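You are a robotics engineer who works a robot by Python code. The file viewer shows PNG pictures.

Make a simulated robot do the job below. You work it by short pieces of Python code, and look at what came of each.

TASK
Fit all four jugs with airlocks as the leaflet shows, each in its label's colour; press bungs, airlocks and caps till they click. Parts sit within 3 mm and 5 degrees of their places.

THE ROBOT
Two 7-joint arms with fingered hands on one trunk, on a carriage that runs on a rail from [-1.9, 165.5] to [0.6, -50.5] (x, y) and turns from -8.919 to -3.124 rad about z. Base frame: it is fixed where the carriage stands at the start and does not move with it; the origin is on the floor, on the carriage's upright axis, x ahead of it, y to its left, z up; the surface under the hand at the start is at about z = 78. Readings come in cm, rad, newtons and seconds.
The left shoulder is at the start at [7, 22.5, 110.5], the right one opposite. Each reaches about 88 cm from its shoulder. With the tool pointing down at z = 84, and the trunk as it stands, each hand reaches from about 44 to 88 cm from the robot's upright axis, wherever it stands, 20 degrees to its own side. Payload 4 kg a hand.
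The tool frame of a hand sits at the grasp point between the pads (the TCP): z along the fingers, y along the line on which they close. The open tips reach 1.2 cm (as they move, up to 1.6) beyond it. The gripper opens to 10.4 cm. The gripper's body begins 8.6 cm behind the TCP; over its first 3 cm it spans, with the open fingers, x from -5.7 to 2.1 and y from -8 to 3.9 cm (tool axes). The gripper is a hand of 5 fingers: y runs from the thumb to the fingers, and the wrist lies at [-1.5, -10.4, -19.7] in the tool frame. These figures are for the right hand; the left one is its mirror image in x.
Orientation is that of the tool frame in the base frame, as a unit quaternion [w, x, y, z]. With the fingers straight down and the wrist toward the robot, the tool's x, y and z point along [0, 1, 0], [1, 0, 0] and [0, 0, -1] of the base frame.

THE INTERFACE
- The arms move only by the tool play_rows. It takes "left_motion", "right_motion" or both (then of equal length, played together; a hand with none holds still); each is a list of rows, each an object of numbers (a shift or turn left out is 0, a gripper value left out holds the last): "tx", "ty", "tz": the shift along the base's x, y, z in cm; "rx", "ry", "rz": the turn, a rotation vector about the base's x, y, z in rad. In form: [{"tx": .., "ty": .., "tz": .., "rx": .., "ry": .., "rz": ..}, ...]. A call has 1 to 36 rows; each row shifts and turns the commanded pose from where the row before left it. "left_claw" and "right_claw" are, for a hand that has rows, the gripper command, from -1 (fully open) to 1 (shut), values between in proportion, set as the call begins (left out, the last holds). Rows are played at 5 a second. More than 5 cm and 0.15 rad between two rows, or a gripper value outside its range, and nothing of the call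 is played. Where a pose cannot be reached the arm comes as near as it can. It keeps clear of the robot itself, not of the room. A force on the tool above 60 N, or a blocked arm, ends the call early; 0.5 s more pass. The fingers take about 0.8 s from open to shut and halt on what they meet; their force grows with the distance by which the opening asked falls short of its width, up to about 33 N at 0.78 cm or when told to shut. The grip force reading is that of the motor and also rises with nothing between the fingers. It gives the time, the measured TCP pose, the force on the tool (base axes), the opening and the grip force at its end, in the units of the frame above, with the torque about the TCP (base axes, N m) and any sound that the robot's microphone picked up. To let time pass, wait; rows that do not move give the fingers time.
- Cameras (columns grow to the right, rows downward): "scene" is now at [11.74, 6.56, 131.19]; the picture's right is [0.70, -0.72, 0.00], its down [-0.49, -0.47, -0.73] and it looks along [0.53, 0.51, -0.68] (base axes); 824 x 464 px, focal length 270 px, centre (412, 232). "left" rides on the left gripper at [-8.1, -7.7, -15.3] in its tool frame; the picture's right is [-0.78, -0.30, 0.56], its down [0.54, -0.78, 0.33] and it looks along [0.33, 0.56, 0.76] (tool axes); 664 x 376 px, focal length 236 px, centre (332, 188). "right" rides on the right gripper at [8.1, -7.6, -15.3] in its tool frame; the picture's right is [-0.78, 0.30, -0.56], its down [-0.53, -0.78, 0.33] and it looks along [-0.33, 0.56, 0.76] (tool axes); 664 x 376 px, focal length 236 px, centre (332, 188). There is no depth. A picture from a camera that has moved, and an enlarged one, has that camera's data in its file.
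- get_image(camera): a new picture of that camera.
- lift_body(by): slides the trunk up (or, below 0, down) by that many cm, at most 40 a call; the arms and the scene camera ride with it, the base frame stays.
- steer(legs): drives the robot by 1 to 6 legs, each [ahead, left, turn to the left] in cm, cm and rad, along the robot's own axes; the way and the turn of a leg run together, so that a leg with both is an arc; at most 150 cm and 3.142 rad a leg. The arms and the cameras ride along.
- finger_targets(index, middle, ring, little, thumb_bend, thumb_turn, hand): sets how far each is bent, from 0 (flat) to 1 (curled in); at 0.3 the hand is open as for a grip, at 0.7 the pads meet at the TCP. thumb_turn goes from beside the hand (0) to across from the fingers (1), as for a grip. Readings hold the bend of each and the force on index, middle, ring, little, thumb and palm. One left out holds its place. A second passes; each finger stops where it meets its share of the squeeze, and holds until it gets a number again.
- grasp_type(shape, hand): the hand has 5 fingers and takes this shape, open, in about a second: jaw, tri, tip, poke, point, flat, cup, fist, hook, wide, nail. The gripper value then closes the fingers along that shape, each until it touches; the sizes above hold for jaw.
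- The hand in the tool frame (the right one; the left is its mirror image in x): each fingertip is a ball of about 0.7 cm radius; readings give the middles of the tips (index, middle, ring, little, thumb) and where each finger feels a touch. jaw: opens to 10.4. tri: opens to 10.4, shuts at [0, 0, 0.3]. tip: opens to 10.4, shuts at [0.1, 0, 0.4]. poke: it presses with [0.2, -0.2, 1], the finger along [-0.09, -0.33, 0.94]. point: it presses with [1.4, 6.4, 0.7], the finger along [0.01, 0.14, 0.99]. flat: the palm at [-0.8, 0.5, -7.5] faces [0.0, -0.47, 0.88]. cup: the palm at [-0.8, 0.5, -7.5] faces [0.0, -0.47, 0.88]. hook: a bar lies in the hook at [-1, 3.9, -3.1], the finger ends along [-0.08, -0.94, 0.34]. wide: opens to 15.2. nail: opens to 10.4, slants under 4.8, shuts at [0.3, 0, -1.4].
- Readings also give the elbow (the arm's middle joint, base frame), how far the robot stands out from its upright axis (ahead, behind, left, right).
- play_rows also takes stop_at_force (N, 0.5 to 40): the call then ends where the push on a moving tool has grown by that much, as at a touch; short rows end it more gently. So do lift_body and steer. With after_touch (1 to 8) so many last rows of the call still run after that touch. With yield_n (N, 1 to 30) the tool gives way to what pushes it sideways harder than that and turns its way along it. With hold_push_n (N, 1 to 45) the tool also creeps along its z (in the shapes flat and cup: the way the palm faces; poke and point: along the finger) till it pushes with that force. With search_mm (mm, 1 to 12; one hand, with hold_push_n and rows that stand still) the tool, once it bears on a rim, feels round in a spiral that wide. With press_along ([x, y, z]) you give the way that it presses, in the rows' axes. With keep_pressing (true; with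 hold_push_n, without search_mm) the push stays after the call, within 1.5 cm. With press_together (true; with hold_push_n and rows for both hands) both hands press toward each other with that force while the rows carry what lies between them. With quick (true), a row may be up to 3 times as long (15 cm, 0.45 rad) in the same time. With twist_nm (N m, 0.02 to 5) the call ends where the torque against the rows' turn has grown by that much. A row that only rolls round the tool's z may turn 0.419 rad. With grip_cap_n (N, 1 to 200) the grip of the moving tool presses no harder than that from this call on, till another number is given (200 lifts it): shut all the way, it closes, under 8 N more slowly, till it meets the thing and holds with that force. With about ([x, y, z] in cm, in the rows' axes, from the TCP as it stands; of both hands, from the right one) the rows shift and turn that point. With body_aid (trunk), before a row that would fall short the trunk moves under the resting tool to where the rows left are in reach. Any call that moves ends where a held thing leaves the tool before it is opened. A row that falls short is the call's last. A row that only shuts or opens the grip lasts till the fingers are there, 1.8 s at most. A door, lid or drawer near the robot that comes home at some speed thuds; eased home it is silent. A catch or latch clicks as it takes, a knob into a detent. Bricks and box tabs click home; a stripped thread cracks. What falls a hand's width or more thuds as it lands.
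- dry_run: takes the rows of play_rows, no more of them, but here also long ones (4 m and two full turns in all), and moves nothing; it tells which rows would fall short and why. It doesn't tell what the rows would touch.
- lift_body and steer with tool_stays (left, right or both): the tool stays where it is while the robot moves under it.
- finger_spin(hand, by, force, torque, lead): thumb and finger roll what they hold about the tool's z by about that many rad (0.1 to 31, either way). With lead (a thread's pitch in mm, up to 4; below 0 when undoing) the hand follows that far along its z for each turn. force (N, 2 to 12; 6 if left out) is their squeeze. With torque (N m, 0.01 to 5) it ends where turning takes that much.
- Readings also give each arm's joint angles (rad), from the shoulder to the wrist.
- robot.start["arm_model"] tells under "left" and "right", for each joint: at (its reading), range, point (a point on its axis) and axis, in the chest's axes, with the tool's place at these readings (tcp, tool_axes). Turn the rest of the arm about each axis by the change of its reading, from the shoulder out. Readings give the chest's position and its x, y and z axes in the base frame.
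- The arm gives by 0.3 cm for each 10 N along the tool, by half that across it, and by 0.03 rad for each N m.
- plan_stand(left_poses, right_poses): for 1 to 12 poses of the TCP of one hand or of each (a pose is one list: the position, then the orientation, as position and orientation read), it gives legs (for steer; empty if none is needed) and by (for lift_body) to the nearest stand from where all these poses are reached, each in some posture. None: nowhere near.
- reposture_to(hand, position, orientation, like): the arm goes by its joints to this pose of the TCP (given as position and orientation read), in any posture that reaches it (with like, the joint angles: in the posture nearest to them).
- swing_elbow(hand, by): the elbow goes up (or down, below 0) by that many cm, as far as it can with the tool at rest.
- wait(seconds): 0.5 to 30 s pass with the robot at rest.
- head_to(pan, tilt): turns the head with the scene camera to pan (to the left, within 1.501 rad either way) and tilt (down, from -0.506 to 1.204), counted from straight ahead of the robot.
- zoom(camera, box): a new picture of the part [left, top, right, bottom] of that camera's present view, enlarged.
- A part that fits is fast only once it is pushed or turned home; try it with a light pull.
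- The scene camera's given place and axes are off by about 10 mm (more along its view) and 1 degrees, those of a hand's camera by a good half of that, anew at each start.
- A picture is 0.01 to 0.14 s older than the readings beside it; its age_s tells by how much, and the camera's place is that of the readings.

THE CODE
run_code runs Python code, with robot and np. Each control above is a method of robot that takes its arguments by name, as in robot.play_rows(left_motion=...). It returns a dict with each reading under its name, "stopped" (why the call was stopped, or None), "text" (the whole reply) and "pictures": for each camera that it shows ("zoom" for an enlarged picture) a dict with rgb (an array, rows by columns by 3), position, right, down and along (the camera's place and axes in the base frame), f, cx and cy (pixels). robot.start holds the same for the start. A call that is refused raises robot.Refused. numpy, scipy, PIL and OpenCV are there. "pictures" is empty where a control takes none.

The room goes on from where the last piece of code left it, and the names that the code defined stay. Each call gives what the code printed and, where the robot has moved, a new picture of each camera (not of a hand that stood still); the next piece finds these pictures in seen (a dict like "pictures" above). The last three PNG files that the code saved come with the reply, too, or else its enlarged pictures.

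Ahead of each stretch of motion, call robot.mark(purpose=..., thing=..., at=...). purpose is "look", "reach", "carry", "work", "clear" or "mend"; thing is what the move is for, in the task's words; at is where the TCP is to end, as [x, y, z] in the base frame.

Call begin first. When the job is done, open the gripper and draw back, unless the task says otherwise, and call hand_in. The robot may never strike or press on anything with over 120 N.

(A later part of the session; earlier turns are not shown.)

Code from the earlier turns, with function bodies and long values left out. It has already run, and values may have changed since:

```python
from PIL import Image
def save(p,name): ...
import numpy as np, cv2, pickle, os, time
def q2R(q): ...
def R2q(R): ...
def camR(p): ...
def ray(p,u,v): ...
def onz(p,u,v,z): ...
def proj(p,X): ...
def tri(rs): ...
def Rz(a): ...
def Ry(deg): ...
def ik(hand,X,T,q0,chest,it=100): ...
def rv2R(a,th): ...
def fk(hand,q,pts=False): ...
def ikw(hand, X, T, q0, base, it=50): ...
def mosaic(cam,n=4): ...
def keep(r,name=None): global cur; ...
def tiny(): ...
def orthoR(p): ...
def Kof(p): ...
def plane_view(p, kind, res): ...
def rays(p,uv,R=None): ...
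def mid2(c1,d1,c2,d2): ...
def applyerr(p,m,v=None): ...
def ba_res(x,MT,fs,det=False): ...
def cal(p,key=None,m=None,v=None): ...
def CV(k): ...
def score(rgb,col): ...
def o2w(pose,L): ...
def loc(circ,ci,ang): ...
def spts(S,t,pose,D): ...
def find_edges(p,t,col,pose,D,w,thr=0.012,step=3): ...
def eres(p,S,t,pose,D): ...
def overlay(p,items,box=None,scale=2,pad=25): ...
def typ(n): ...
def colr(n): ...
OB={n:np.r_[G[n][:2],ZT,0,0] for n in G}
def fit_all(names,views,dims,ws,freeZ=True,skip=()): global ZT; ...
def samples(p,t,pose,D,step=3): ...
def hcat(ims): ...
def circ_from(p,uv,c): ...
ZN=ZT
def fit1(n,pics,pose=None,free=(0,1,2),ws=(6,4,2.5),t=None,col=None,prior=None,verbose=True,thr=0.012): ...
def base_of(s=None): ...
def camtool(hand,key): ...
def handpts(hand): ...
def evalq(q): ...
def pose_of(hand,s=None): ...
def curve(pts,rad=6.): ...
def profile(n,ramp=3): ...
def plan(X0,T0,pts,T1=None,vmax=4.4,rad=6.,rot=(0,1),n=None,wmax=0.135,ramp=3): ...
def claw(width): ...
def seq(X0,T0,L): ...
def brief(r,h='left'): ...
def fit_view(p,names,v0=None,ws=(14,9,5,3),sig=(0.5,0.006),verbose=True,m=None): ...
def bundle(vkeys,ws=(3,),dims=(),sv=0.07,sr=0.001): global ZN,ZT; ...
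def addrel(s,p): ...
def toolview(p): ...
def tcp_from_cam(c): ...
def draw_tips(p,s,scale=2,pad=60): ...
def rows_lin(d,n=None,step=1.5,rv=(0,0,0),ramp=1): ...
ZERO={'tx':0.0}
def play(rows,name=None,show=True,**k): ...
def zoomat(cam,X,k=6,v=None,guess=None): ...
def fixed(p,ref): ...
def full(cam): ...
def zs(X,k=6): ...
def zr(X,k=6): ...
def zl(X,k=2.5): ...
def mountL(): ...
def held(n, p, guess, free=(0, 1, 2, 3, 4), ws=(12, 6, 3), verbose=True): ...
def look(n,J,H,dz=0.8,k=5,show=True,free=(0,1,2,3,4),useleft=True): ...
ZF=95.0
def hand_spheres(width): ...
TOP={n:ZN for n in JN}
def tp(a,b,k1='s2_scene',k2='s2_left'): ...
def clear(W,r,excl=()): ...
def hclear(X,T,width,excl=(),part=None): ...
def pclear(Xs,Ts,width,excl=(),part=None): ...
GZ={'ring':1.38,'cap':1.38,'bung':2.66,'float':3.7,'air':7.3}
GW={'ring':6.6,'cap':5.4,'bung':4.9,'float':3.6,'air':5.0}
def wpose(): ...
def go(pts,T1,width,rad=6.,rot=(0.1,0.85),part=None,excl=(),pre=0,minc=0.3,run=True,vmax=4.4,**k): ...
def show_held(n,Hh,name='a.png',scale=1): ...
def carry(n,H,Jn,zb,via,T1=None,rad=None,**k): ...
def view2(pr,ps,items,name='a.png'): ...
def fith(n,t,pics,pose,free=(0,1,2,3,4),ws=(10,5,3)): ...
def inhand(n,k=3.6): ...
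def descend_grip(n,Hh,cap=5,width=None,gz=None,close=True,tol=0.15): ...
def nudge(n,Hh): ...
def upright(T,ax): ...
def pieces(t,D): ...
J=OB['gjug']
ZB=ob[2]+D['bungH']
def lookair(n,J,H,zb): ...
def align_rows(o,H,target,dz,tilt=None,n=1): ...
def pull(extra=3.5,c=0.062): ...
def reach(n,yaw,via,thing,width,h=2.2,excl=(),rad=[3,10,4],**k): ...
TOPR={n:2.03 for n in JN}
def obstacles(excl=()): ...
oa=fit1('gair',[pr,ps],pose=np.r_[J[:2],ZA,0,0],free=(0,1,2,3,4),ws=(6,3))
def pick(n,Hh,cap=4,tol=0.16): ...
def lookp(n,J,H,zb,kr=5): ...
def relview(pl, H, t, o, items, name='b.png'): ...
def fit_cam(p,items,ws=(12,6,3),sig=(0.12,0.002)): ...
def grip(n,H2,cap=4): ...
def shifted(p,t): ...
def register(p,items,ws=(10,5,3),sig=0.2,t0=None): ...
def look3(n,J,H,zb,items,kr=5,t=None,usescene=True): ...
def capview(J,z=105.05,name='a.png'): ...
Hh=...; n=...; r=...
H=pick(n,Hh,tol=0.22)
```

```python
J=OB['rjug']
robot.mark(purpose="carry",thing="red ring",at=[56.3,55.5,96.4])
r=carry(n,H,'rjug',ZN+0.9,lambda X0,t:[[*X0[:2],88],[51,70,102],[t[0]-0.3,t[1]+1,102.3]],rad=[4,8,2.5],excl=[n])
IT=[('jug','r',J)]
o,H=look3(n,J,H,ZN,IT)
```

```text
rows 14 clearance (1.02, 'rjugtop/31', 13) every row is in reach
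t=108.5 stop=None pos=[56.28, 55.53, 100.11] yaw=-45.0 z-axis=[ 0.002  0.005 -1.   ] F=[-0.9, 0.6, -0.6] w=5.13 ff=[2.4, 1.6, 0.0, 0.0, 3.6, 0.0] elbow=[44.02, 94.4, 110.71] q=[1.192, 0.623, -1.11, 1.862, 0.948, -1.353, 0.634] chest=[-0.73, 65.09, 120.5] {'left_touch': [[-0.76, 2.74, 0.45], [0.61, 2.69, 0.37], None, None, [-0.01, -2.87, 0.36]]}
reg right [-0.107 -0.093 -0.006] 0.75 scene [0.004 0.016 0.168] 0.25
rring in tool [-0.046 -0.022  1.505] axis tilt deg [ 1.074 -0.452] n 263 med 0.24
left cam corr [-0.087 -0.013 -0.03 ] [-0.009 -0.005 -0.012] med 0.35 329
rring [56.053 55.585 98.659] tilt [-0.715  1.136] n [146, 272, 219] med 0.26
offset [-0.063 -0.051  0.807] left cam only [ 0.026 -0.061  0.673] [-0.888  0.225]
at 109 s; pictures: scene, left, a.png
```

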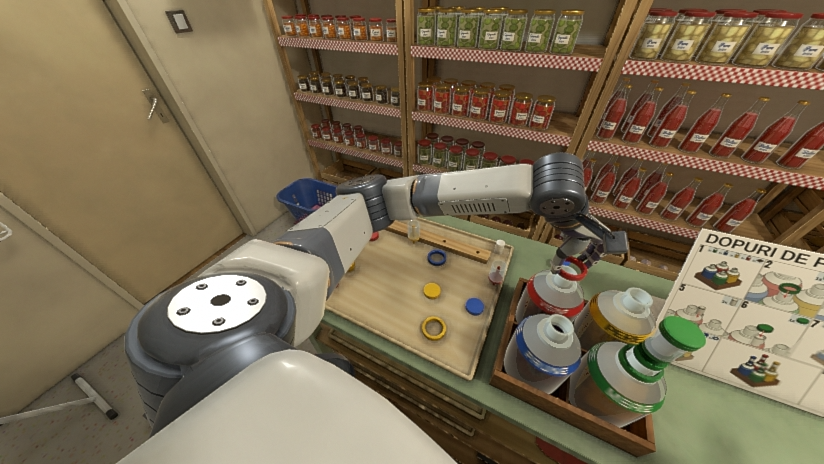

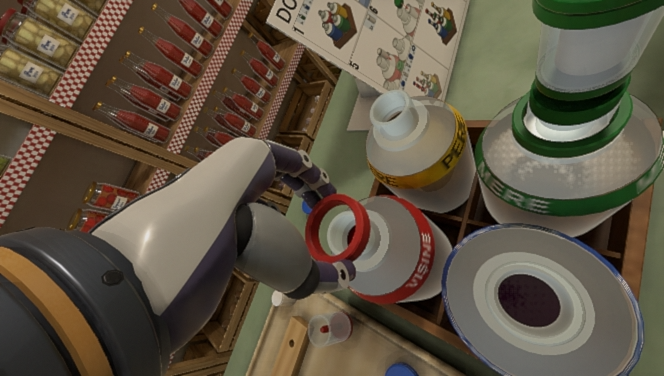

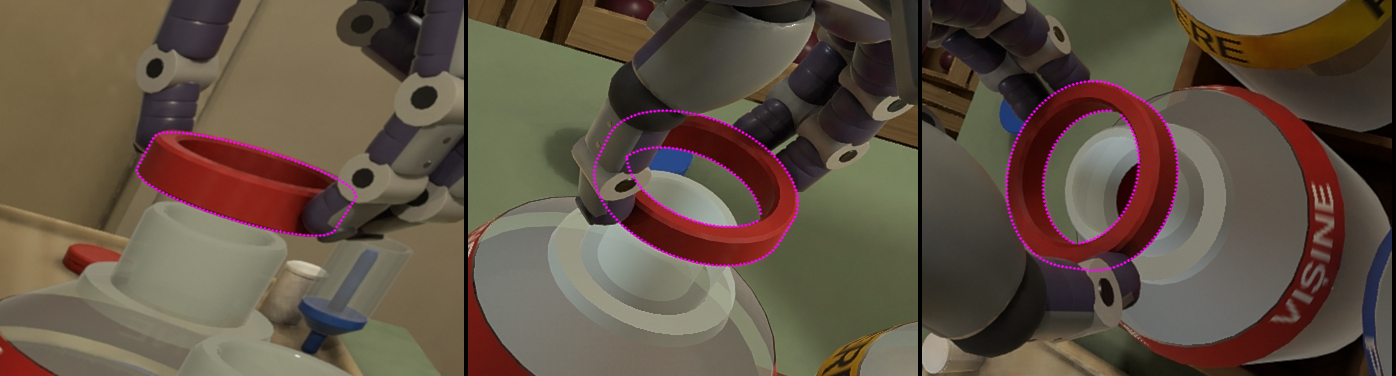

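```python
def set_ring(o,J):
    r=play(rows_lin([J[0]-o[0],J[1]-o[1],-0.6],1)+rows_lin([0,0,-(o[2]-95.06)+0.6],3))
    c=colr(n);pr=zr([*J[:2],96],5);ps=zs([*J[:2],96]);q=fit1(n,[pr,ps],pose=np.r_[J[:2],95.05,0,0],free=(0,1,2),ws=(8,4));print('ring',q[:3]-[*J[:2],ZF]);return q
q=set_ring(o,J)
if abs(q[2]-ZF)<0.35 and abs(cur['left_wrist_force'][2])<5:
    robot.mark(purpose="clear",thing="red ring",at=[56.3,55.5,101])
    r=play([ZERO],left_claw=claw(6.6),show=False)
    n='rbung'
    Hh=reach(n,-60,lambda X0,P:[[*X0[:2],102],[50,78,99],[P[0],P[1],89]],'red bung',6.6,rad=[2.5,10,4],minc=0.15,h=2.2,excl=['rjug'])
    show_held(n,Hh,'b.png')
    pr=zr([*J[:2],96],5);ps=zs([*J[:2],96]);tr,e1=register(pr,[('jug','r',J)]);ts,e2=register(ps,[('jug','r',J)]);pr=shifted(pr,tr);ps=shifted(ps,ts)
    rg=fit1('rring',[pr,ps],pose=np.r_[J[:2],ZF,0,0],free=(0,1,2,3,4),ws=(6,3));print(rg[:3]-J[:3]);view2(pr,ps,[('ring',rg)])
```

```text
t=109.8 stop=None pos=[56.35, 55.61, 96.42] yaw=-44.8 z-axis=[ 0.004  0.002 -1.   ] F=[-0.4, -0.2, -0.3] w=5.1 ff=[2.0, 1.7, 0.0, 0.0, 3.6, 0.0] elbow=[43.19, 94.53, 109.09] q=[1.126, 0.63, -1.134, 1.855, 0.888, -1.292, 0.634] chest=[-0.73, 65.08, 120.5] {'left_touch': [[-0.77, 2.84, 0.39], [0.6, 2.75, 0.44], None, None, [0.0, -2.79, 0.23]]}
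rring [55.951 55.739 95.19 ] tilt [0. 0.] n [76, 129] med 0.28
ring [-0.166  0.102  0.19 ]
rows 18 clearance (1.53, 'rbung/12', 17) every row is in reach
t=115.6 stop=None pos=[41.48, 108.67, 83.42] yaw=-60.2 z-axis=[-0.007 -0.004 -1.   ] F=[-0.1, 0.4, -0.2] w=6.55 ff=[0.0, 0.0, 0.0, 0.0, 0.0, 0.0] elbow=[13.35, 118.22, 123.72] q=[1.166, 1.925, -1.892, 1.735, 2.525, -0.686, -1.655] chest=[-0.72, 65.04, 120.54] 
rbung in tool [ 0.141 -0.265  4.806] raw [ 0.111 -0.293  4.74 ]  world-reading [-0.094  0.066 -0.054]
rring [56.238 55.606 94.958] tilt [-1.07  -2.173] n [119, 197] med 0.41
[ 0.122 -0.031 -2.894]
at 116 s; pictures: scene, left, b.png, a.png
```

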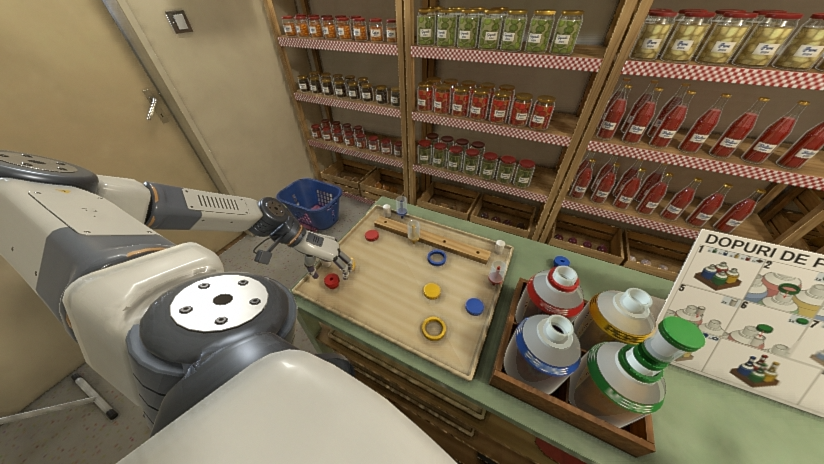

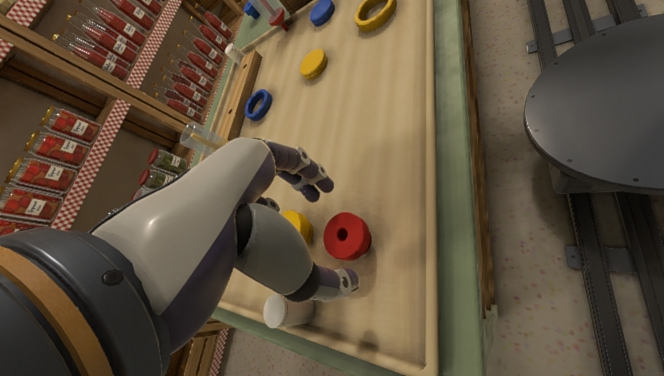

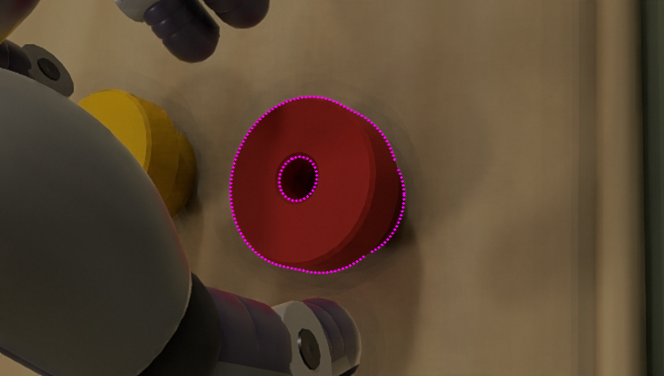

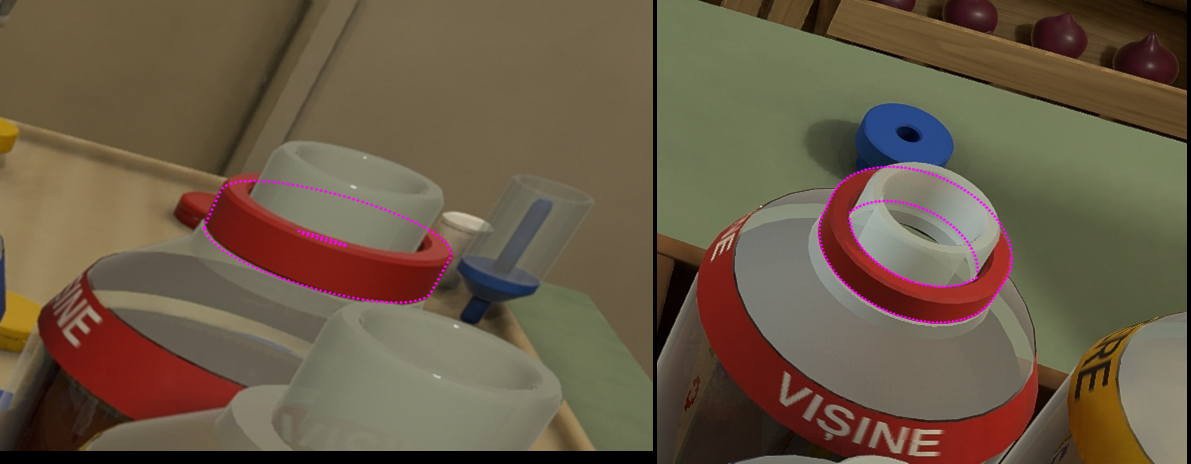

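```python
rg=fit1('rring',[pr,ps],pose=np.r_[J[:2],ZF,0,0],free=(0,1),ws=(6,3));FIN={'rring':rg}
def holding(): return cur['left_finger forces'][4]>2 and cur['left_width']>1
H=pick(n,Hh,cap=5,tol=0.22)
if holding():
    robot.mark(purpose="carry",thing="red bung",at=[56.3,55.5,98.9])
    r=carry(n,H,'rjug',ZN+0.8,lambda X0,t:[[*X0[:2],89],[51,76,102.5],[t[0]-0.3,t[1]+1,103.5]],rad=[4,10,2.5],excl=[n])
    IT=[('jug','r',J),('ring','r',rg)]
    o,H=look3(n,J,H,ZN,IT)
```

```text
rring [56.096 55.648 95.   ] tilt [0. 0.] n [105, 194] med 0.35
rbung in tool [-0.047 -0.267  2.706] raw [-0.068 -0.288  2.663]  world-reading [ 0.024 -0.01  -0.036]
t=117.8 stop=None pos=[41.49, 108.86, 81.33] yaw=-60.2 z-axis=[-0.007 -0.004 -1.   ] F=[0.4, 0.7, 1.8] w=3.32 ff=[1.6, 2.0, 0.0, 0.1, 4.0, 0.0] elbow=[14.77, 118.31, 122.98] q=[1.196, 1.881, -1.967, 1.695, 2.571, -0.658, -1.716] chest=[-0.73, 65.04, 120.54] {'left_mean force': [-0.22, 0.17, 0.06], 'left_touch': [[-0.68, 1.88, 0.44], [0.82, 1.71, 0.34], None, None, [-0.11, -2.03, 0.26]]}
[[-0.93, 2.42, 0.36], [0.93, 2.35, 0.31], [2.46, -0.68, -5.79], [3.68, -0.71, -6.39], [0.01, -2.58, 0.35]]
rbung in tool [-0.073 -0.09   2.668] axis tilt deg [-1.29  -0.105] n 219 med 0.51
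rows 18 clearance (0.8, 'rjugtop/31', 17) every row is in reach
t=121.8 stop=None pos=[56.5, 55.53, 101.26] yaw=-45.3 z-axis=[-0.003  0.001 -1.   ] F=[-0.4, 0.4, -0.2] w=3.41 ff=[2.1, 1.7, 0.1, 0.1, 3.6, 0.0] elbow=[43.82, 93.12, 109.49] q=[1.145, 0.592, -1.009, 1.857, 0.939, -1.419, 0.579] chest=[-0.78, 65.21, 120.53] {'left_touch': [[-0.72, 1.89, 0.43], [0.67, 1.74, 0.39], None, None, [-0.21, -2.12, 0.24]]}
reg right [-0.109 -0.111 -0.028] 0.8 scene [ 0.11  -0.021  0.058] 0.47
rbung in tool [-0.062 -0.049  2.73 ] axis tilt deg [-0.904 -0.858] n 156 med 0.53
left cam corr [-0.034  0.021 -0.076] [-0.044 -0.098 -0.005] med 0.66 417
rbung [56.244 55.745 98.513] tilt [ 1.721 -1.347] n [154, 155, 143] med 0.78
offset [0.128 0.108 0.661] left cam only [0.169 0.053 0.542] [ 0.007 -1.267]
at 122 s; pictures: scene, left, a.png
```

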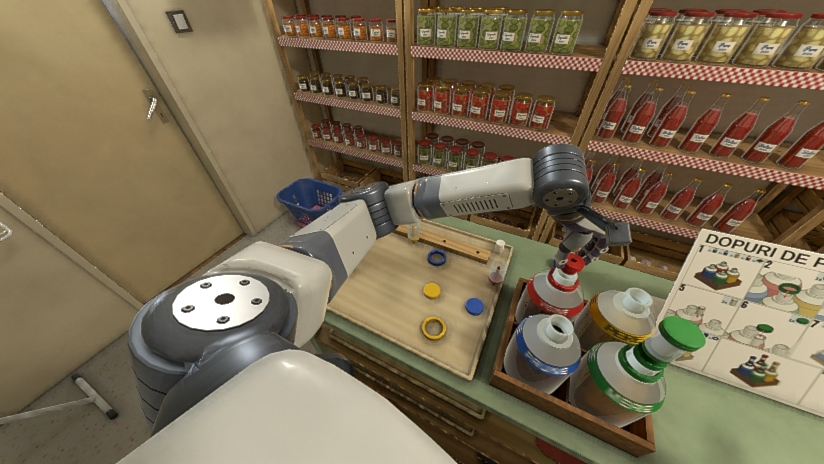

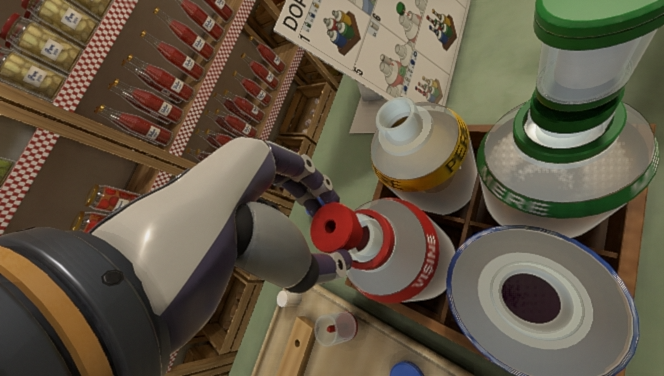

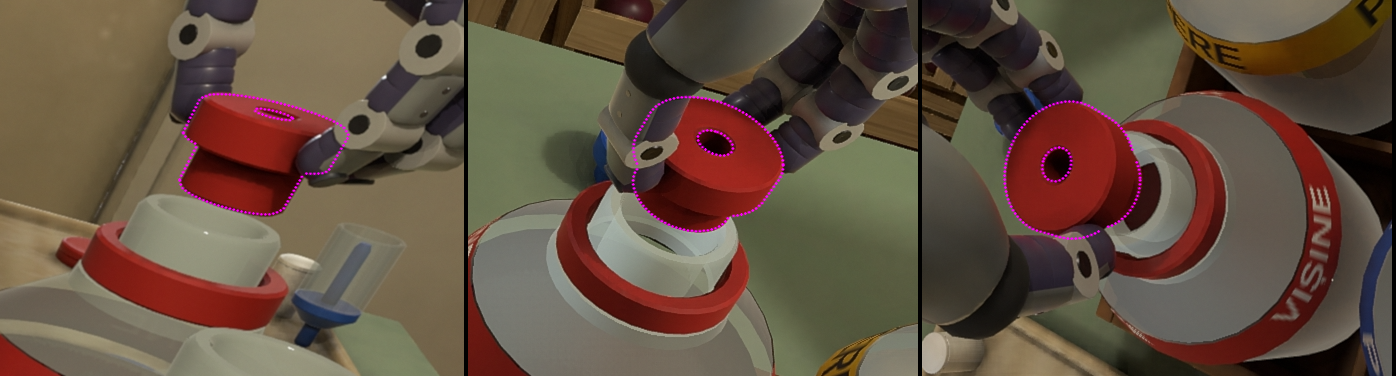

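```python
def gap_of(n,J,t,z0,seat,items):
    pr=zr([*J[:2],z0+2],5);ps=zs([*J[:2],z0+2])
    tr,_=register(zr([*J[:2],97],3),items);ts,_=register(zs([*J[:2],97],3.5),items);pr=shifted(pr,tr);ps=shifted(ps,ts)
    o=fit1(n,[pr,ps],pose=np.r_[J[:2],z0,0,0],free=(0,1,2),ws=(10,5,3),t=t,verbose=False)
    print(n,'left to go',round(o[2]-seat,2),'xy',o[:2]-J[:2]);view2(pr,ps,[(t,o)]);return o
def press(g,cap,extra,sf):
    m=max(3,int(np.ceil((g+extra)/0.27)))
    return play([ZERO]+rows_lin([0,0,-(g+extra)],m,ramp=0)+[ZERO,ZERO],left_claw=1,grip_cap_n=cap,stop_at_force=sf)
def pull(extra=3.8,c=0.067):
    f=cur.get('left_mean force',cur['left_wrist_force'])[2]
    return play(rows_lin([0,0,(f+extra)*c],3,ramp=0)+[ZERO,ZERO],stop_at_force=min(40,f+extra+5))
SEAT={'bung':96.2,'air':97.43,'cap':105.06}
def fit_bung(n,J,o,IT,thing):
    robot.mark(purpose="work",thing=thing,at=[float(J[0]),float(J[1]),98.8])
    z0=cur['left_position'][2];h=o[2]-ZN
    r=play(rows_lin([J[0]-o[0],J[1]-o[1],-(h-0.3)],1)+rows_lin([0,0,-1.1],3,ramp=0),stop_at_force=4)
    o2=gap_of(n,J,'bhead',o[2]-(z0-r['left_position'][2]),SEAT['bung'],IT)
    if o2[2]>ZN-0.4 or np.abs(o2[:2]-J[:2]).max()>0.25: print('NOT IN');return o2,False
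    r=press(o2[2]-SEAT['bung'],18,1.1,24)
    o2=gap_of(n,J,'bhead',SEAT['bung']+0.1,SEAT['bung'],IT)
    if r.get('heard')!='snap': print('NO SNAP');return o2,False
    r=pull();o2=gap_of(n,J,'bhead',SEAT['bung'],SEAT['bung'],IT)
    return o2,True
ob,ok=fit_bung(n,J,o,IT,'red bung')
```

```text
t=123.6 stop=stopped in row 4 (left hand): the force on the tool changed by as much as was asked; the commanded pose now lies on the row's line, as far along as the tool got pos=[56.29, 55.41, 99.96] yaw=-45.3 z-axis=[ 0.  0. -1.] F=[-0.2, 2.7, 1.3] w=3.3 ff=[2.1, 2.0, 0.0, 0.1, 5.6, 0.1] elbow=[43.37, 93.29, 108.71] q=[1.122, 0.592, -1.018, 1.859, 0.915, -1.4, 0.583] chest=[-0.74, 65.06, 120.58] {'left_touch': [[-0.7, 1.81, 0.38], [0.72, 1.71, 0.46], None, None, [-0.17, -2.12, 0.31]], 'stopped in row 4 (left hand)': "the force on the tool changed by as much as was asked; the commanded pose now lies on the row's line, as far along as the tool got"}
rbung left to go 1.24 xy [0.041 0.026]
t=126.3 stop=None pos=[56.46, 55.46, 98.6] yaw=-45.2 z-axis=[ 0.011 -0.006 -1.   ] F=[-0.4, 3.5, 17.6] w=3.15 ff=[8.0, 12.8, 0.1, 0.0, 19.3, 0.0] elbow=[43.12, 93.48, 108.02] q=[1.091, 0.597, -1.026, 1.859, 0.881, -1.365, 0.583] chest=[-0.89, 65.16, 120.47] {'left_mean force': [-0.06, 3.55, 17.21], 'left_touch': [[-0.81, 1.78, 0.29], [0.6, 1.76, 0.69], None, None, [-0.09, -2.17, 0.26]]}
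rbung left to go 0.25 xy [-0.093  0.009]
NO SNAP
at 126 s; pictures: scene, left, a.png
```

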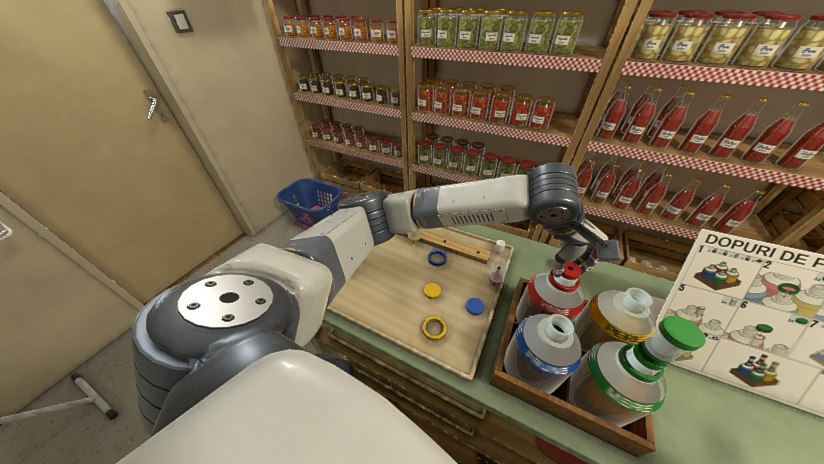

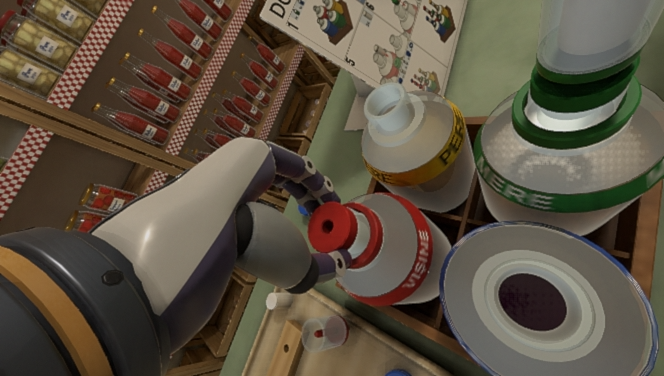

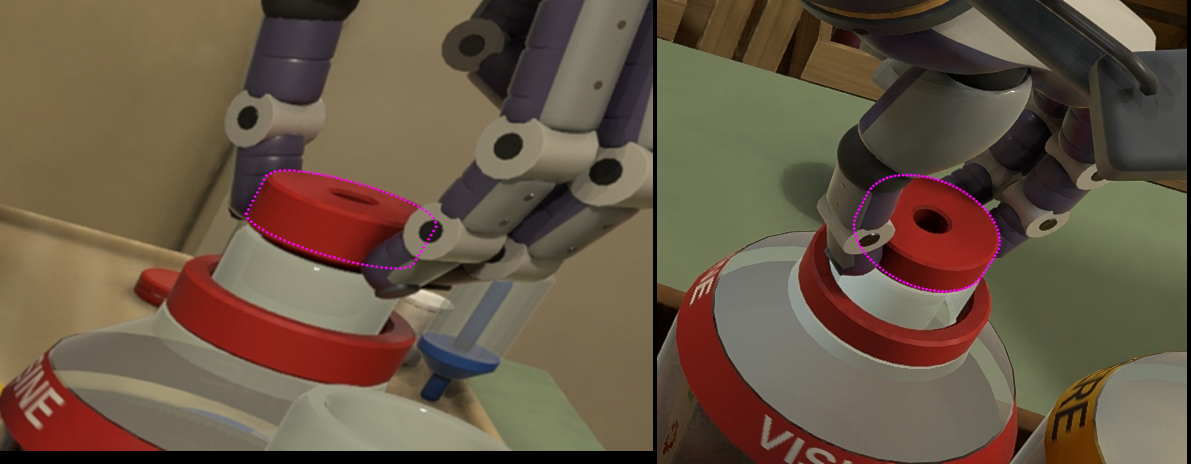

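```python
r=play(rows_lin([0,0.12,-0.4],2,ramp=0)+[ZERO,ZERO],stop_at_force=10)
ob=gap_of(n,J,'bhead',SEAT['bung']+0.1,SEAT['bung'],IT)
```

```text
t=127.3 stop=None pos=[56.49, 55.49, 98.61] yaw=-45.2 z-axis=[ 0.016 -0.013 -1.   ] F=[2.3, 0.8, 22.5] w=3.15 ff=[8.1, 17.3, 0.1, 0.0, 18.3, 0.0] elbow=[43.0, 93.51, 107.86] q=[1.086, 0.6, -1.026, 1.862, 0.874, -1.356, 0.585] chest=[-0.92, 65.12, 120.47] {'left_mean force': [1.67, 1.54, 21.51], 'left_touch': [[-0.79, 1.68, 0.44], [0.51, 1.68, 0.79], None, None, [-0.2, -2.06, 0.28]]}
rbung left to go 0.21 xy [-0.073  0.011]
at 127 s; pictures: scene, a.png
```

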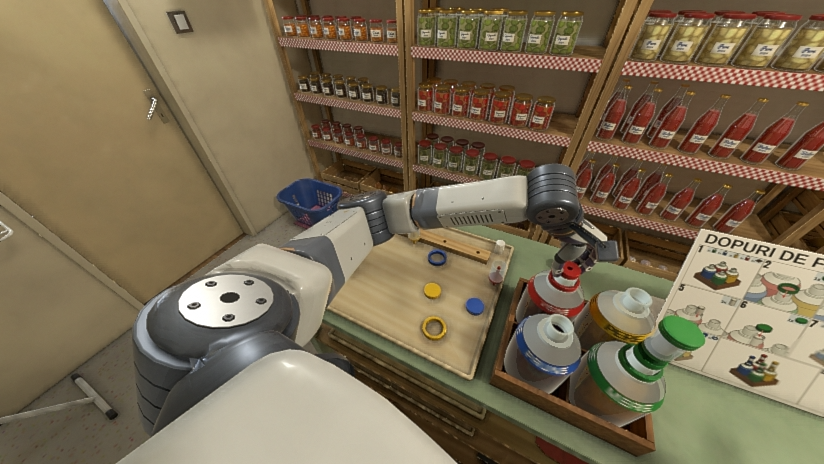

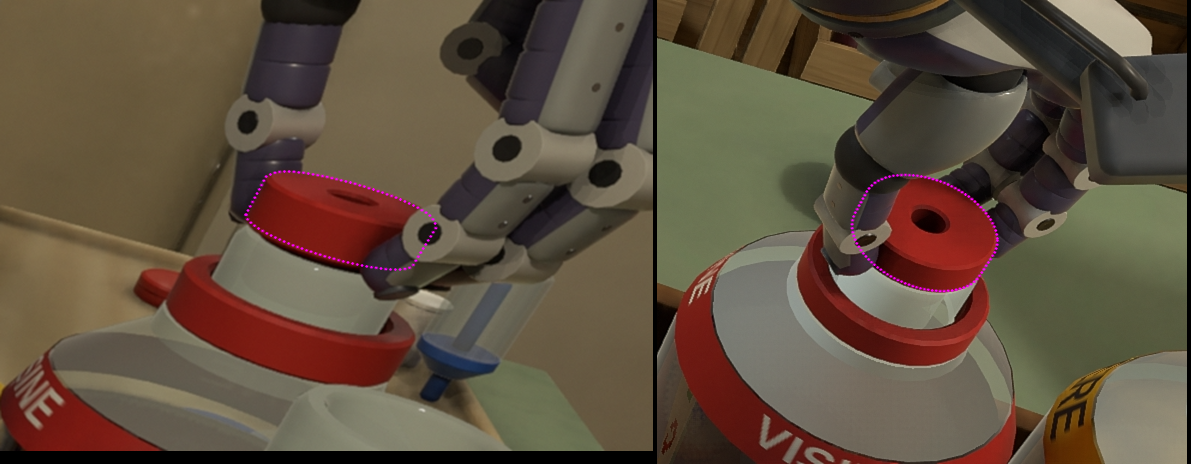

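```python
robot.mark(purpose="mend",thing="red bung",at=[56.4,55.5,99.1])
r=play(rows_lin([-0.05,0.03,1.35],3,ramp=0))
r=play([ZERO,ZERO]+rows_lin([0,0,0.7],2),left_claw=claw(4.7))
pl=zl([*J[:2],98],3.6);Hb=held(n,pl,([0,-0.1,2.9],[0,0]),free=(0,1,2))
print(cur['left_position'][2]-ob[2]);show_held(n,Hb)
```

```text
t=128.1 stop=None pos=[56.27, 55.48, 98.85] yaw=-45.2 z-axis=[ 0.006 -0.004 -1.   ] F=[1.7, -0.2, 2.5] w=2.99 ff=[9.4, 11.0, 0.0, 0.1, 16.3, 0.0] elbow=[42.93, 93.54, 108.03] q=[1.093, 0.599, -1.023, 1.866, 0.887, -1.377, 0.586] chest=[-0.7, 65.08, 120.43] {'left_touch': [[-0.75, 1.8, 0.37], [0.63, 1.69, 0.56], None, None, [-0.08, -1.97, 0.29]]}
t=129.9 stop=None pos=[56.13, 55.49, 99.38] yaw=-45.2 z-axis=[ 0.  0. -1.] F=[0.2, 0.7, 0.0] w=4.78 ff=[0.0, 0.0, 0.0, 0.1, 0.0, 0.1] elbow=[43.15, 93.58, 108.24] q=[1.103, 0.593, -1.019, 1.864, 0.901, -1.391, 0.585] chest=[-0.7, 65.07, 120.45] 
rbung in tool [ 0.013 -0.083  2.857] axis tilt deg [0. 0.] n 201 med 0.56
2.9694434460423764
at 130 s; pictures: scene, left, a.png
```

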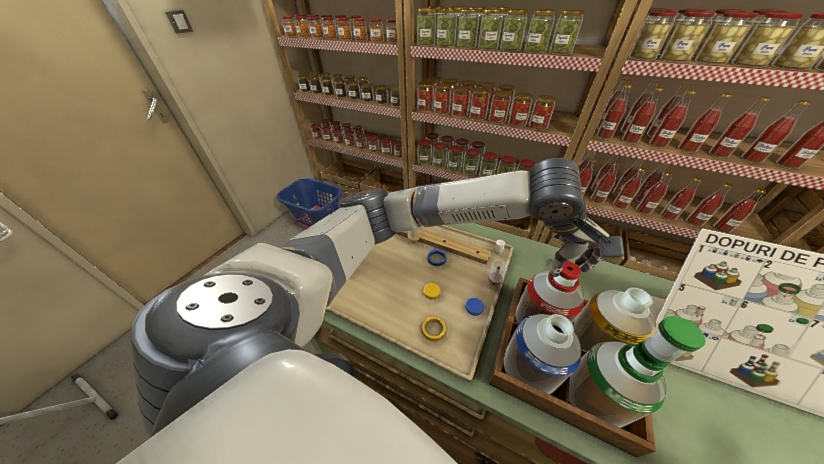

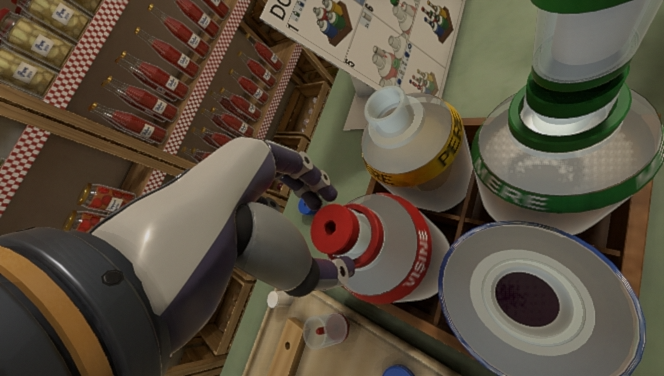

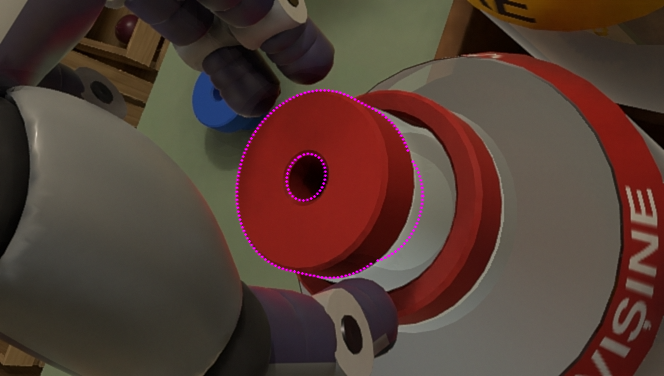

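```python
robot.mark(purpose="work",thing="red bung",at=[56.2,55.5,99.1])
r=play([ZERO],left_claw=1,grip_cap_n=18)
r=play(rows_lin([0,0,-1.35],5,ramp=0)+[ZERO,ZERO],stop_at_force=24)
ob=gap_of(n,J,'bhead',SEAT['bung']+0.1,SEAT['bung'],IT)
if r.get('heard')=='snap':
    r=pull();ob=gap_of(n,J,'bhead',SEAT['bung'],SEAT['bung'],IT)
```

```text
t=131.0 stop=None pos=[56.14, 55.53, 99.33] yaw=-45.2 z-axis=[ 0.  0. -1.] F=[0.7, 0.4, 1.1] w=3.25 ff=[6.3, 4.7, 0.1, 0.0, 11.1, 0.0] elbow=[43.15, 93.58, 108.24] q=[1.103, 0.595, -1.019, 1.864, 0.899, -1.389, 0.585] chest=[-0.69, 65.09, 120.45] {'left_mean force': [0.14, 0.2, 0.24], 'left_touch': [[-0.79, 1.91, 0.34], [0.68, 1.81, 0.44], None, None, [-0.13, -2.05, 0.28]]}
t=132.5 stop=None pos=[56.3, 55.43, 98.84] yaw=-45.3 z-axis=[ 0.009 -0.007 -1.   ] F=[-2.3, 0.9, 14.9] w=3.15 ff=[10.4, 8.3, 0.0, 0.0, 19.3, 0.1] elbow=[42.94, 93.56, 107.96] q=[1.089, 0.597, -1.021, 1.861, 0.885, -1.37, 0.581] chest=[-0.88, 65.14, 120.46] {'left_mean force': [-0.61, 0.89, 15.07], 'left_touch': [[-0.87, 1.99, 0.37], [0.74, 1.68, 0.3], None, None, [-0.06, -1.97, 0.29]], 'heard': 'snap'}
rbung left to go 0.05 xy [-0.077 -0.001]
t=133.8 stop=None pos=[56.26, 55.47, 99.11] yaw=-45.3 z-axis=[-0.003  0.001 -1.   ] F=[-0.8, -1.1, -0.3] w=3.06 ff=[9.8, 7.2, 0.1, 0.0, 15.5, 0.0] elbow=[43.03, 93.44, 108.44] q=[1.096, 0.595, -1.018, 1.862, 0.897, -1.388, 0.579] chest=[-0.69, 65.08, 120.53] {'left_mean force': [-1.03, -1.44, -0.06], 'left_touch': [[-0.8, 1.81, 0.37], [0.72, 1.68, 0.42], None, None, [-0.06, -1.96, 0.3]]}
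rbung left to go 0.05 xy [-0.078  0.01 ]
at 134 s; pictures: scene, left, a.png
```

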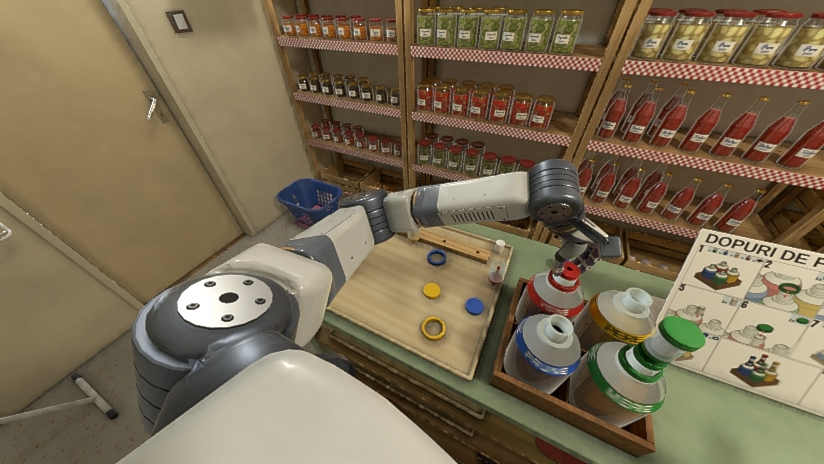

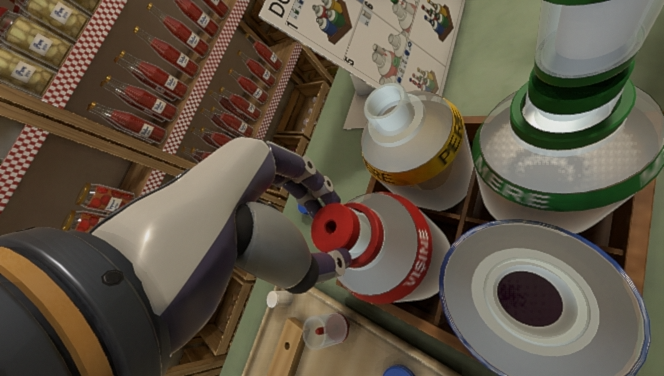

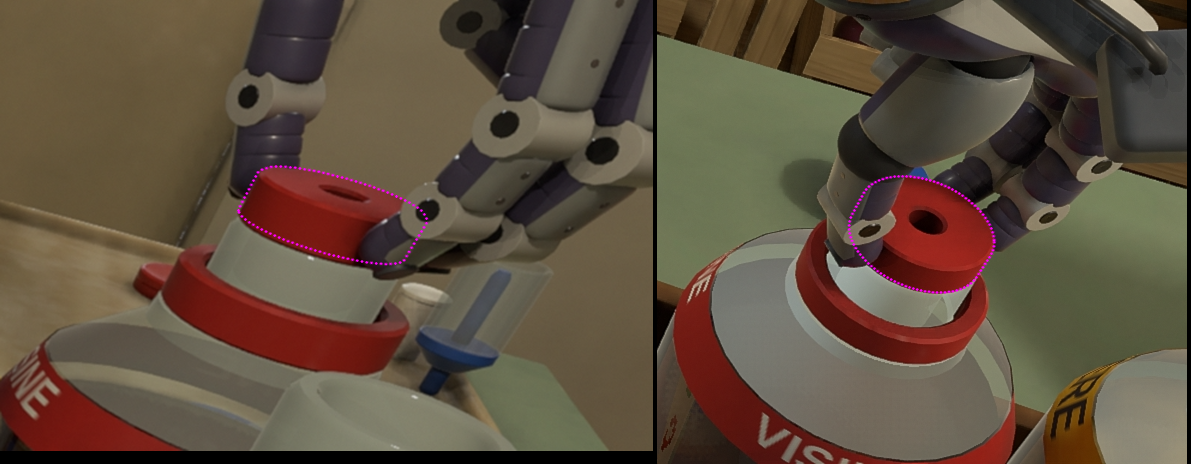

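```python
def topup():
    f=cur['left_mean force'][2]
    if f>-1.8: play(rows_lin([0,0,(f+3.3)*0.075],1)+[ZERO,ZERO])
    return cur['left_mean force'][2]<-1.5
def pull(extra=3.8,c=0.076):
    f=cur.get('left_mean force',cur['left_wrist_force'])[2]
    return play(rows_lin([0,0,(f+extra)*c],3,ramp=0)+[ZERO,ZERO],stop_at_force=min(40,f+extra+5))
print(topup());ob=gap_of(n,J,'bhead',SEAT['bung'],SEAT['bung'],IT)
GZ['bung']=2.8;TOP['rjug']=99.1
def yawtable(n,w=None):
    t=typ(n);print(n,[(y,*[round(v,1) if not isinstance(v,str) else v for v in hclear(OB[n][:3]+[0,0,GZ[t]],Ry(y),w or GW[t],[n])]) for y in range(-105,61,15)])
yawtable('rair');yawtable('f1');yawtable('rcap');yawtable('f4')
```

```text
t=134.4 stop=None pos=[56.31, 55.45, 99.16] yaw=-45.3 z-axis=[-0.003  0.001 -1.   ] F=[-1.5, -1.1, -3.4] w=3.02 ff=[8.8, 6.6, 0.1, 0.1, 15.7, 0.0] elbow=[43.03, 93.44, 108.16] q=[1.098, 0.593, -1.018, 1.862, 0.899, -1.389, 0.579] chest=[-0.65, 65.09, 120.53] {'left_mean force': [-1.31, -1.31, -4.06], 'left_touch': [[-0.87, 1.87, 0.37], [0.69, 1.69, 0.4], None, None, [-0.12, -2.1, 0.29]]}
True
rbung left to go -0.09 xy [ 0.022 -0.008]
rair [(-105, 0.8, 'crate/7'), (-90, 0.9, 'crate/1'), (-75, 0.8, 'crate/1'), (-60, 1.0, 'crate/1'), (-45, 1.5, 'crate/1'), (-30, 2.5, 'crate/0'), (-15, 3.3, 'crate/0'), (0, 1.0, 'rjugtop/29'), (15, -0.8, 'rjugtop/29'), (30, -0.5, 'rjugtop/29'), (45, 1.8, 'rjugtop/29'), (60, 0.6, 'rjugtop/28')]
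f1 [(-105, 1.5, 'rimL/12'), (-90, 1.5, 'rimL/12'), (-75, 1.5, 'rimL/12'), (-60, 1.5, 'rimL/12'), (-45, 1.5, 'rimL/12'), (-30, 1.5, 'rimL/12'), (-15, 1.6, 'rimL/12'), (0, 1.5, 'rimL/6'), (15, 1.5, 'rimL/6'), (30, 1.5, 'rimL/6'), (45, 1.5, 'rimL/6'), (60, 1.5, 'rimL/0')]
rcap [(-105, 2.0, 'rimL/13'), (-90, 1.9, 'rimL/13'), (-75, 1.7, 'rack/7'), (-60, 0.7, 'rack/7'), (-45, -0.0, 'rack/7'), (-30, -0.5, 'rack/7'), (-15, -0.6, 'rack/7'), (0, -0.6, 'rack/1'), (15, -0.6, 'rack/1'), (30, -0.5, 'rack/1'), (45, -0.0, 'rack/1'), (60, 1.0, 'rack/1')]
f4 [(-105, 1.6, 'rimR/6'), (-90, 1.6, 'rimR/0'), (-75, 1.5, 'rack/12'), (-60, 1.0, 'rack/12'), (-45, 0.7, 'rack/12'), (-30, 0.6, 'rack/12'), (-15, 0.8, 'rack/12'), (0, 1.2, 'rack/12'), (15, 1.5, 'rimF/0'), (30, 1.5, 'rimF/0'), (45, 1.5, 'rimF/0'), (60, 1.5, 'rimF/0')]
at 134 s; pictures: scene, a.png
```

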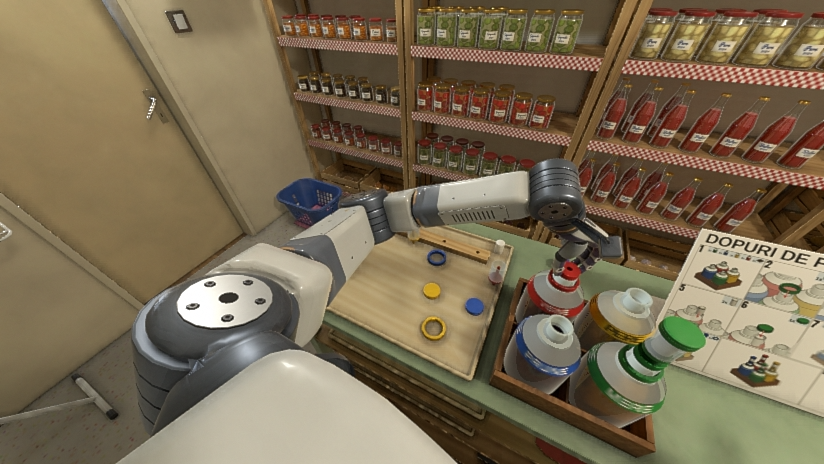

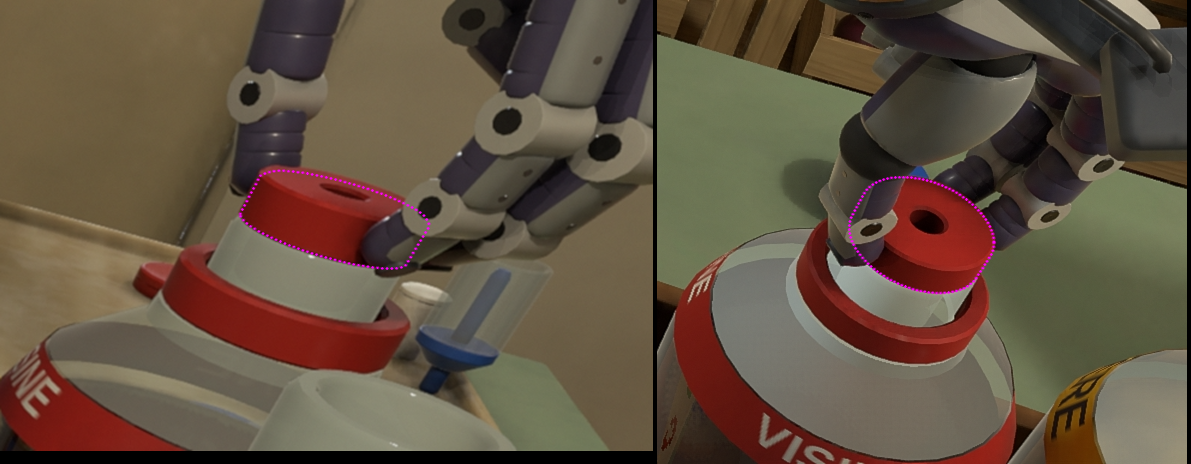

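```python
robot.mark(purpose="clear",thing="red bung",at=[56.3,55.5,103])
r=play([ZERO],left_claw=claw(5.2),show=False)
n='rair'
Hh=reach(n,-30,lambda X0,P:[[*X0[:2],103.5],[P[0],P[1],102]],'red airlock',5.2,rad=[2.5,6],minc=0.15,h=4.4)
show_held(n,Hh,'b.png')
ob=gap_of('rbung',J,'bhead',SEAT['bung'],SEAT['bung'],IT)
```

```text
rows 10 clearance (0.3, 'rjugtop/12', 0) every row is in reach
t=138.8 stop=None pos=[62.23, 68.56, 89.08] yaw=-29.7 z-axis=[ 0.004  0.    -1.   ] F=[-0.4, 0.9, 0.3] w=5.14 ff=[0.1, 0.1, 0.1, 0.0, 0.0, 0.1] elbow=[37.27, 102.49, 105.77] q=[0.848, 0.859, -0.965, 1.815, 0.771, -1.152, 0.628] chest=[-0.79, 64.98, 120.45] 
rair in tool [-0.228 -0.136 10.589] raw [-0.196 -0.104 10.672]  world-reading [-0.096  0.173  0.068]
rbung left to go 0.05 xy [-0.038  0.02 ]
at 139 s; pictures: scene, left, b.png, a.png
```

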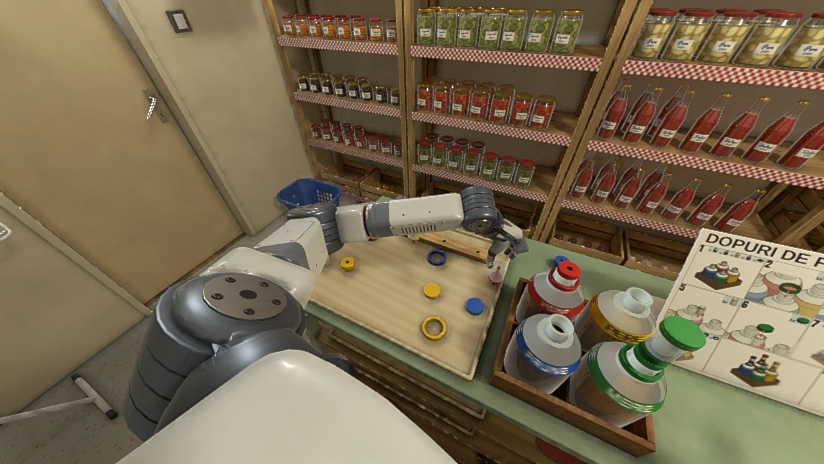

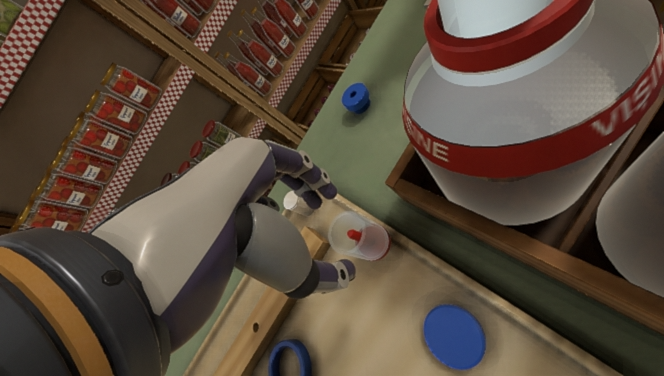

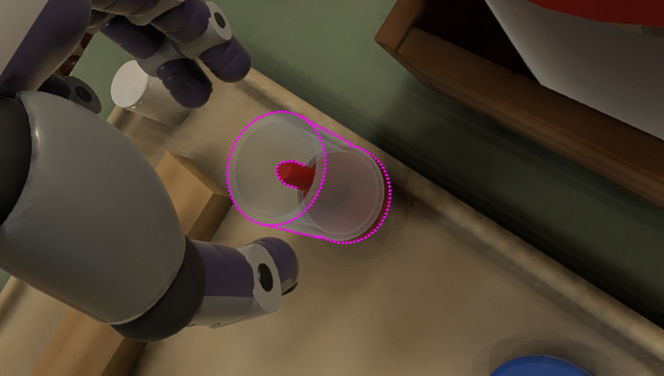

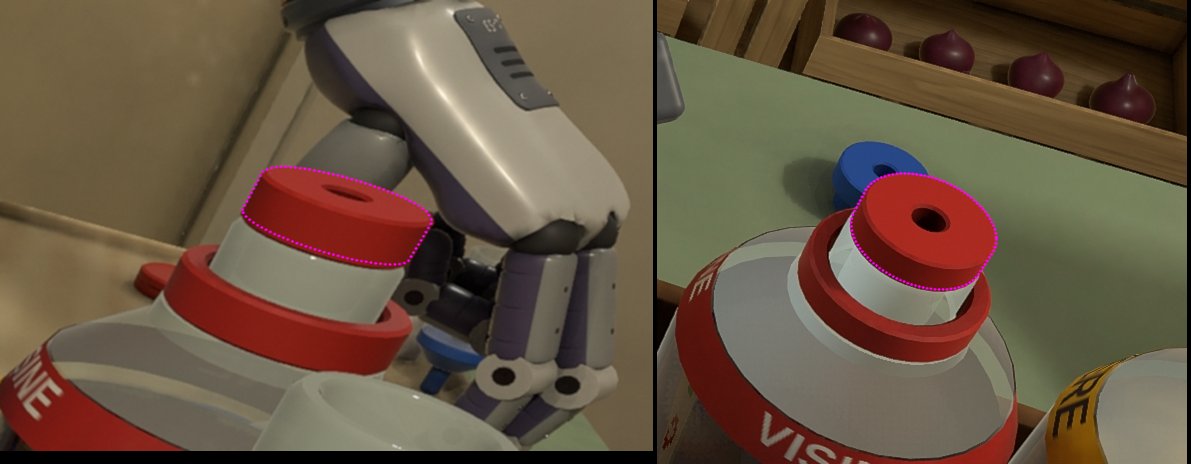

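```python
FIN['rbung']=ob
H=pick(n,Hh,cap=4,tol=0.15);show_held(n,H,'b.png')
if holding() and np.degrees(np.linalg.norm(H['ax'][:2]))<6:
    robot.mark(purpose="carry",thing="red airlock",at=[56.3,55.5,103.4])
    r=carry(n,H,'rjug',ZB+0.9,lambda X0,t:[[*X0[:2],107.5],[t[0]+0.4,t[1]+0.8,108]],T1=upright(Ry(-45),H['ax']),rad=[6,2.5],rot=(0.3,0.9),excl=[n])
    IT=[('jug','r',J),('ring','r',rg),('bhead','r',ob)]
    o,H=look3(n,ob,H,ZB,IT)
```

```text
rair in tool [ 0.048 -0.127  6.023] raw [ 0.075 -0.101  6.075]  world-reading [-0.191  0.109  0.042]
t=141.1 stop=None pos=[62.16, 68.37, 84.5] yaw=-29.7 z-axis=[ 0.006  0.001 -1.   ] F=[0.5, -0.3, -0.2] w=2.96 ff=[2.2, 1.5, 0.1, 0.1, 3.6, 0.1] elbow=[36.88, 101.88, 103.82] q=[0.778, 0.831, -0.988, 1.759, 0.696, -1.066, 0.635] chest=[-0.79, 64.98, 120.45] {'left_mean force': [0.21, -0.36, 0.0], 'left_touch': [[-0.59, 1.6, 0.4], [0.5, 1.6, 0.39], None, None, [-0.04, -2.0, 0.29]]}
[[-1.0, 2.09, 0.4], [0.96, 2.08, 0.41], [2.56, -0.65, -5.85], [3.66, -0.76, -6.28], [-0.05, -2.75, 0.27]]
rair in tool [ 0.111 -0.175  6.126] axis tilt deg [-0.174 -0.68 ] n 203 med 0.18
rows 11 clearance (0.87, 'rjugtop/33', 10) every row is in reach
t=143.8 stop=None pos=[56.35, 55.28, 106.11] yaw=-45.1 z-axis=[-0.017  0.004 -1.   ] F=[-0.3, 0.2, 0.7] w=2.86 ff=[2.9, 2.2, 0.1, 0.1, 4.7, 0.0] elbow=[44.84, 91.85, 111.77] q=[1.234, 0.555, -0.958, 1.831, 1.016, -1.525, 0.581] chest=[-0.79, 64.99, 120.46] {'left_touch': [[-0.58, 1.61, 0.36], [0.66, 1.6, 0.42], None, None, [0.03, -2.14, 0.35]]}
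reg right [-0.113 -0.023 -0.022] 0.65 scene [0.005 0.078 0.127] 0.38
rair in tool [ 0.134 -0.101  6.148] axis tilt deg [-0.171 -1.253] n 227 med 0.21
left cam corr [-0.097  0.184 -0.012] [ 0.001 -0.059  0.024] med 0.57 437
rair [ 56.057  55.67  100.158] tilt [-0.454 -0.221] n [268, 229, 234] med 0.55
offset [-0.02   0.014  1.083] left cam only [0.005 0.023 1.024] [-0.397 -0.172]
at 144 s; pictures: scene, left, b.png, a.png
```

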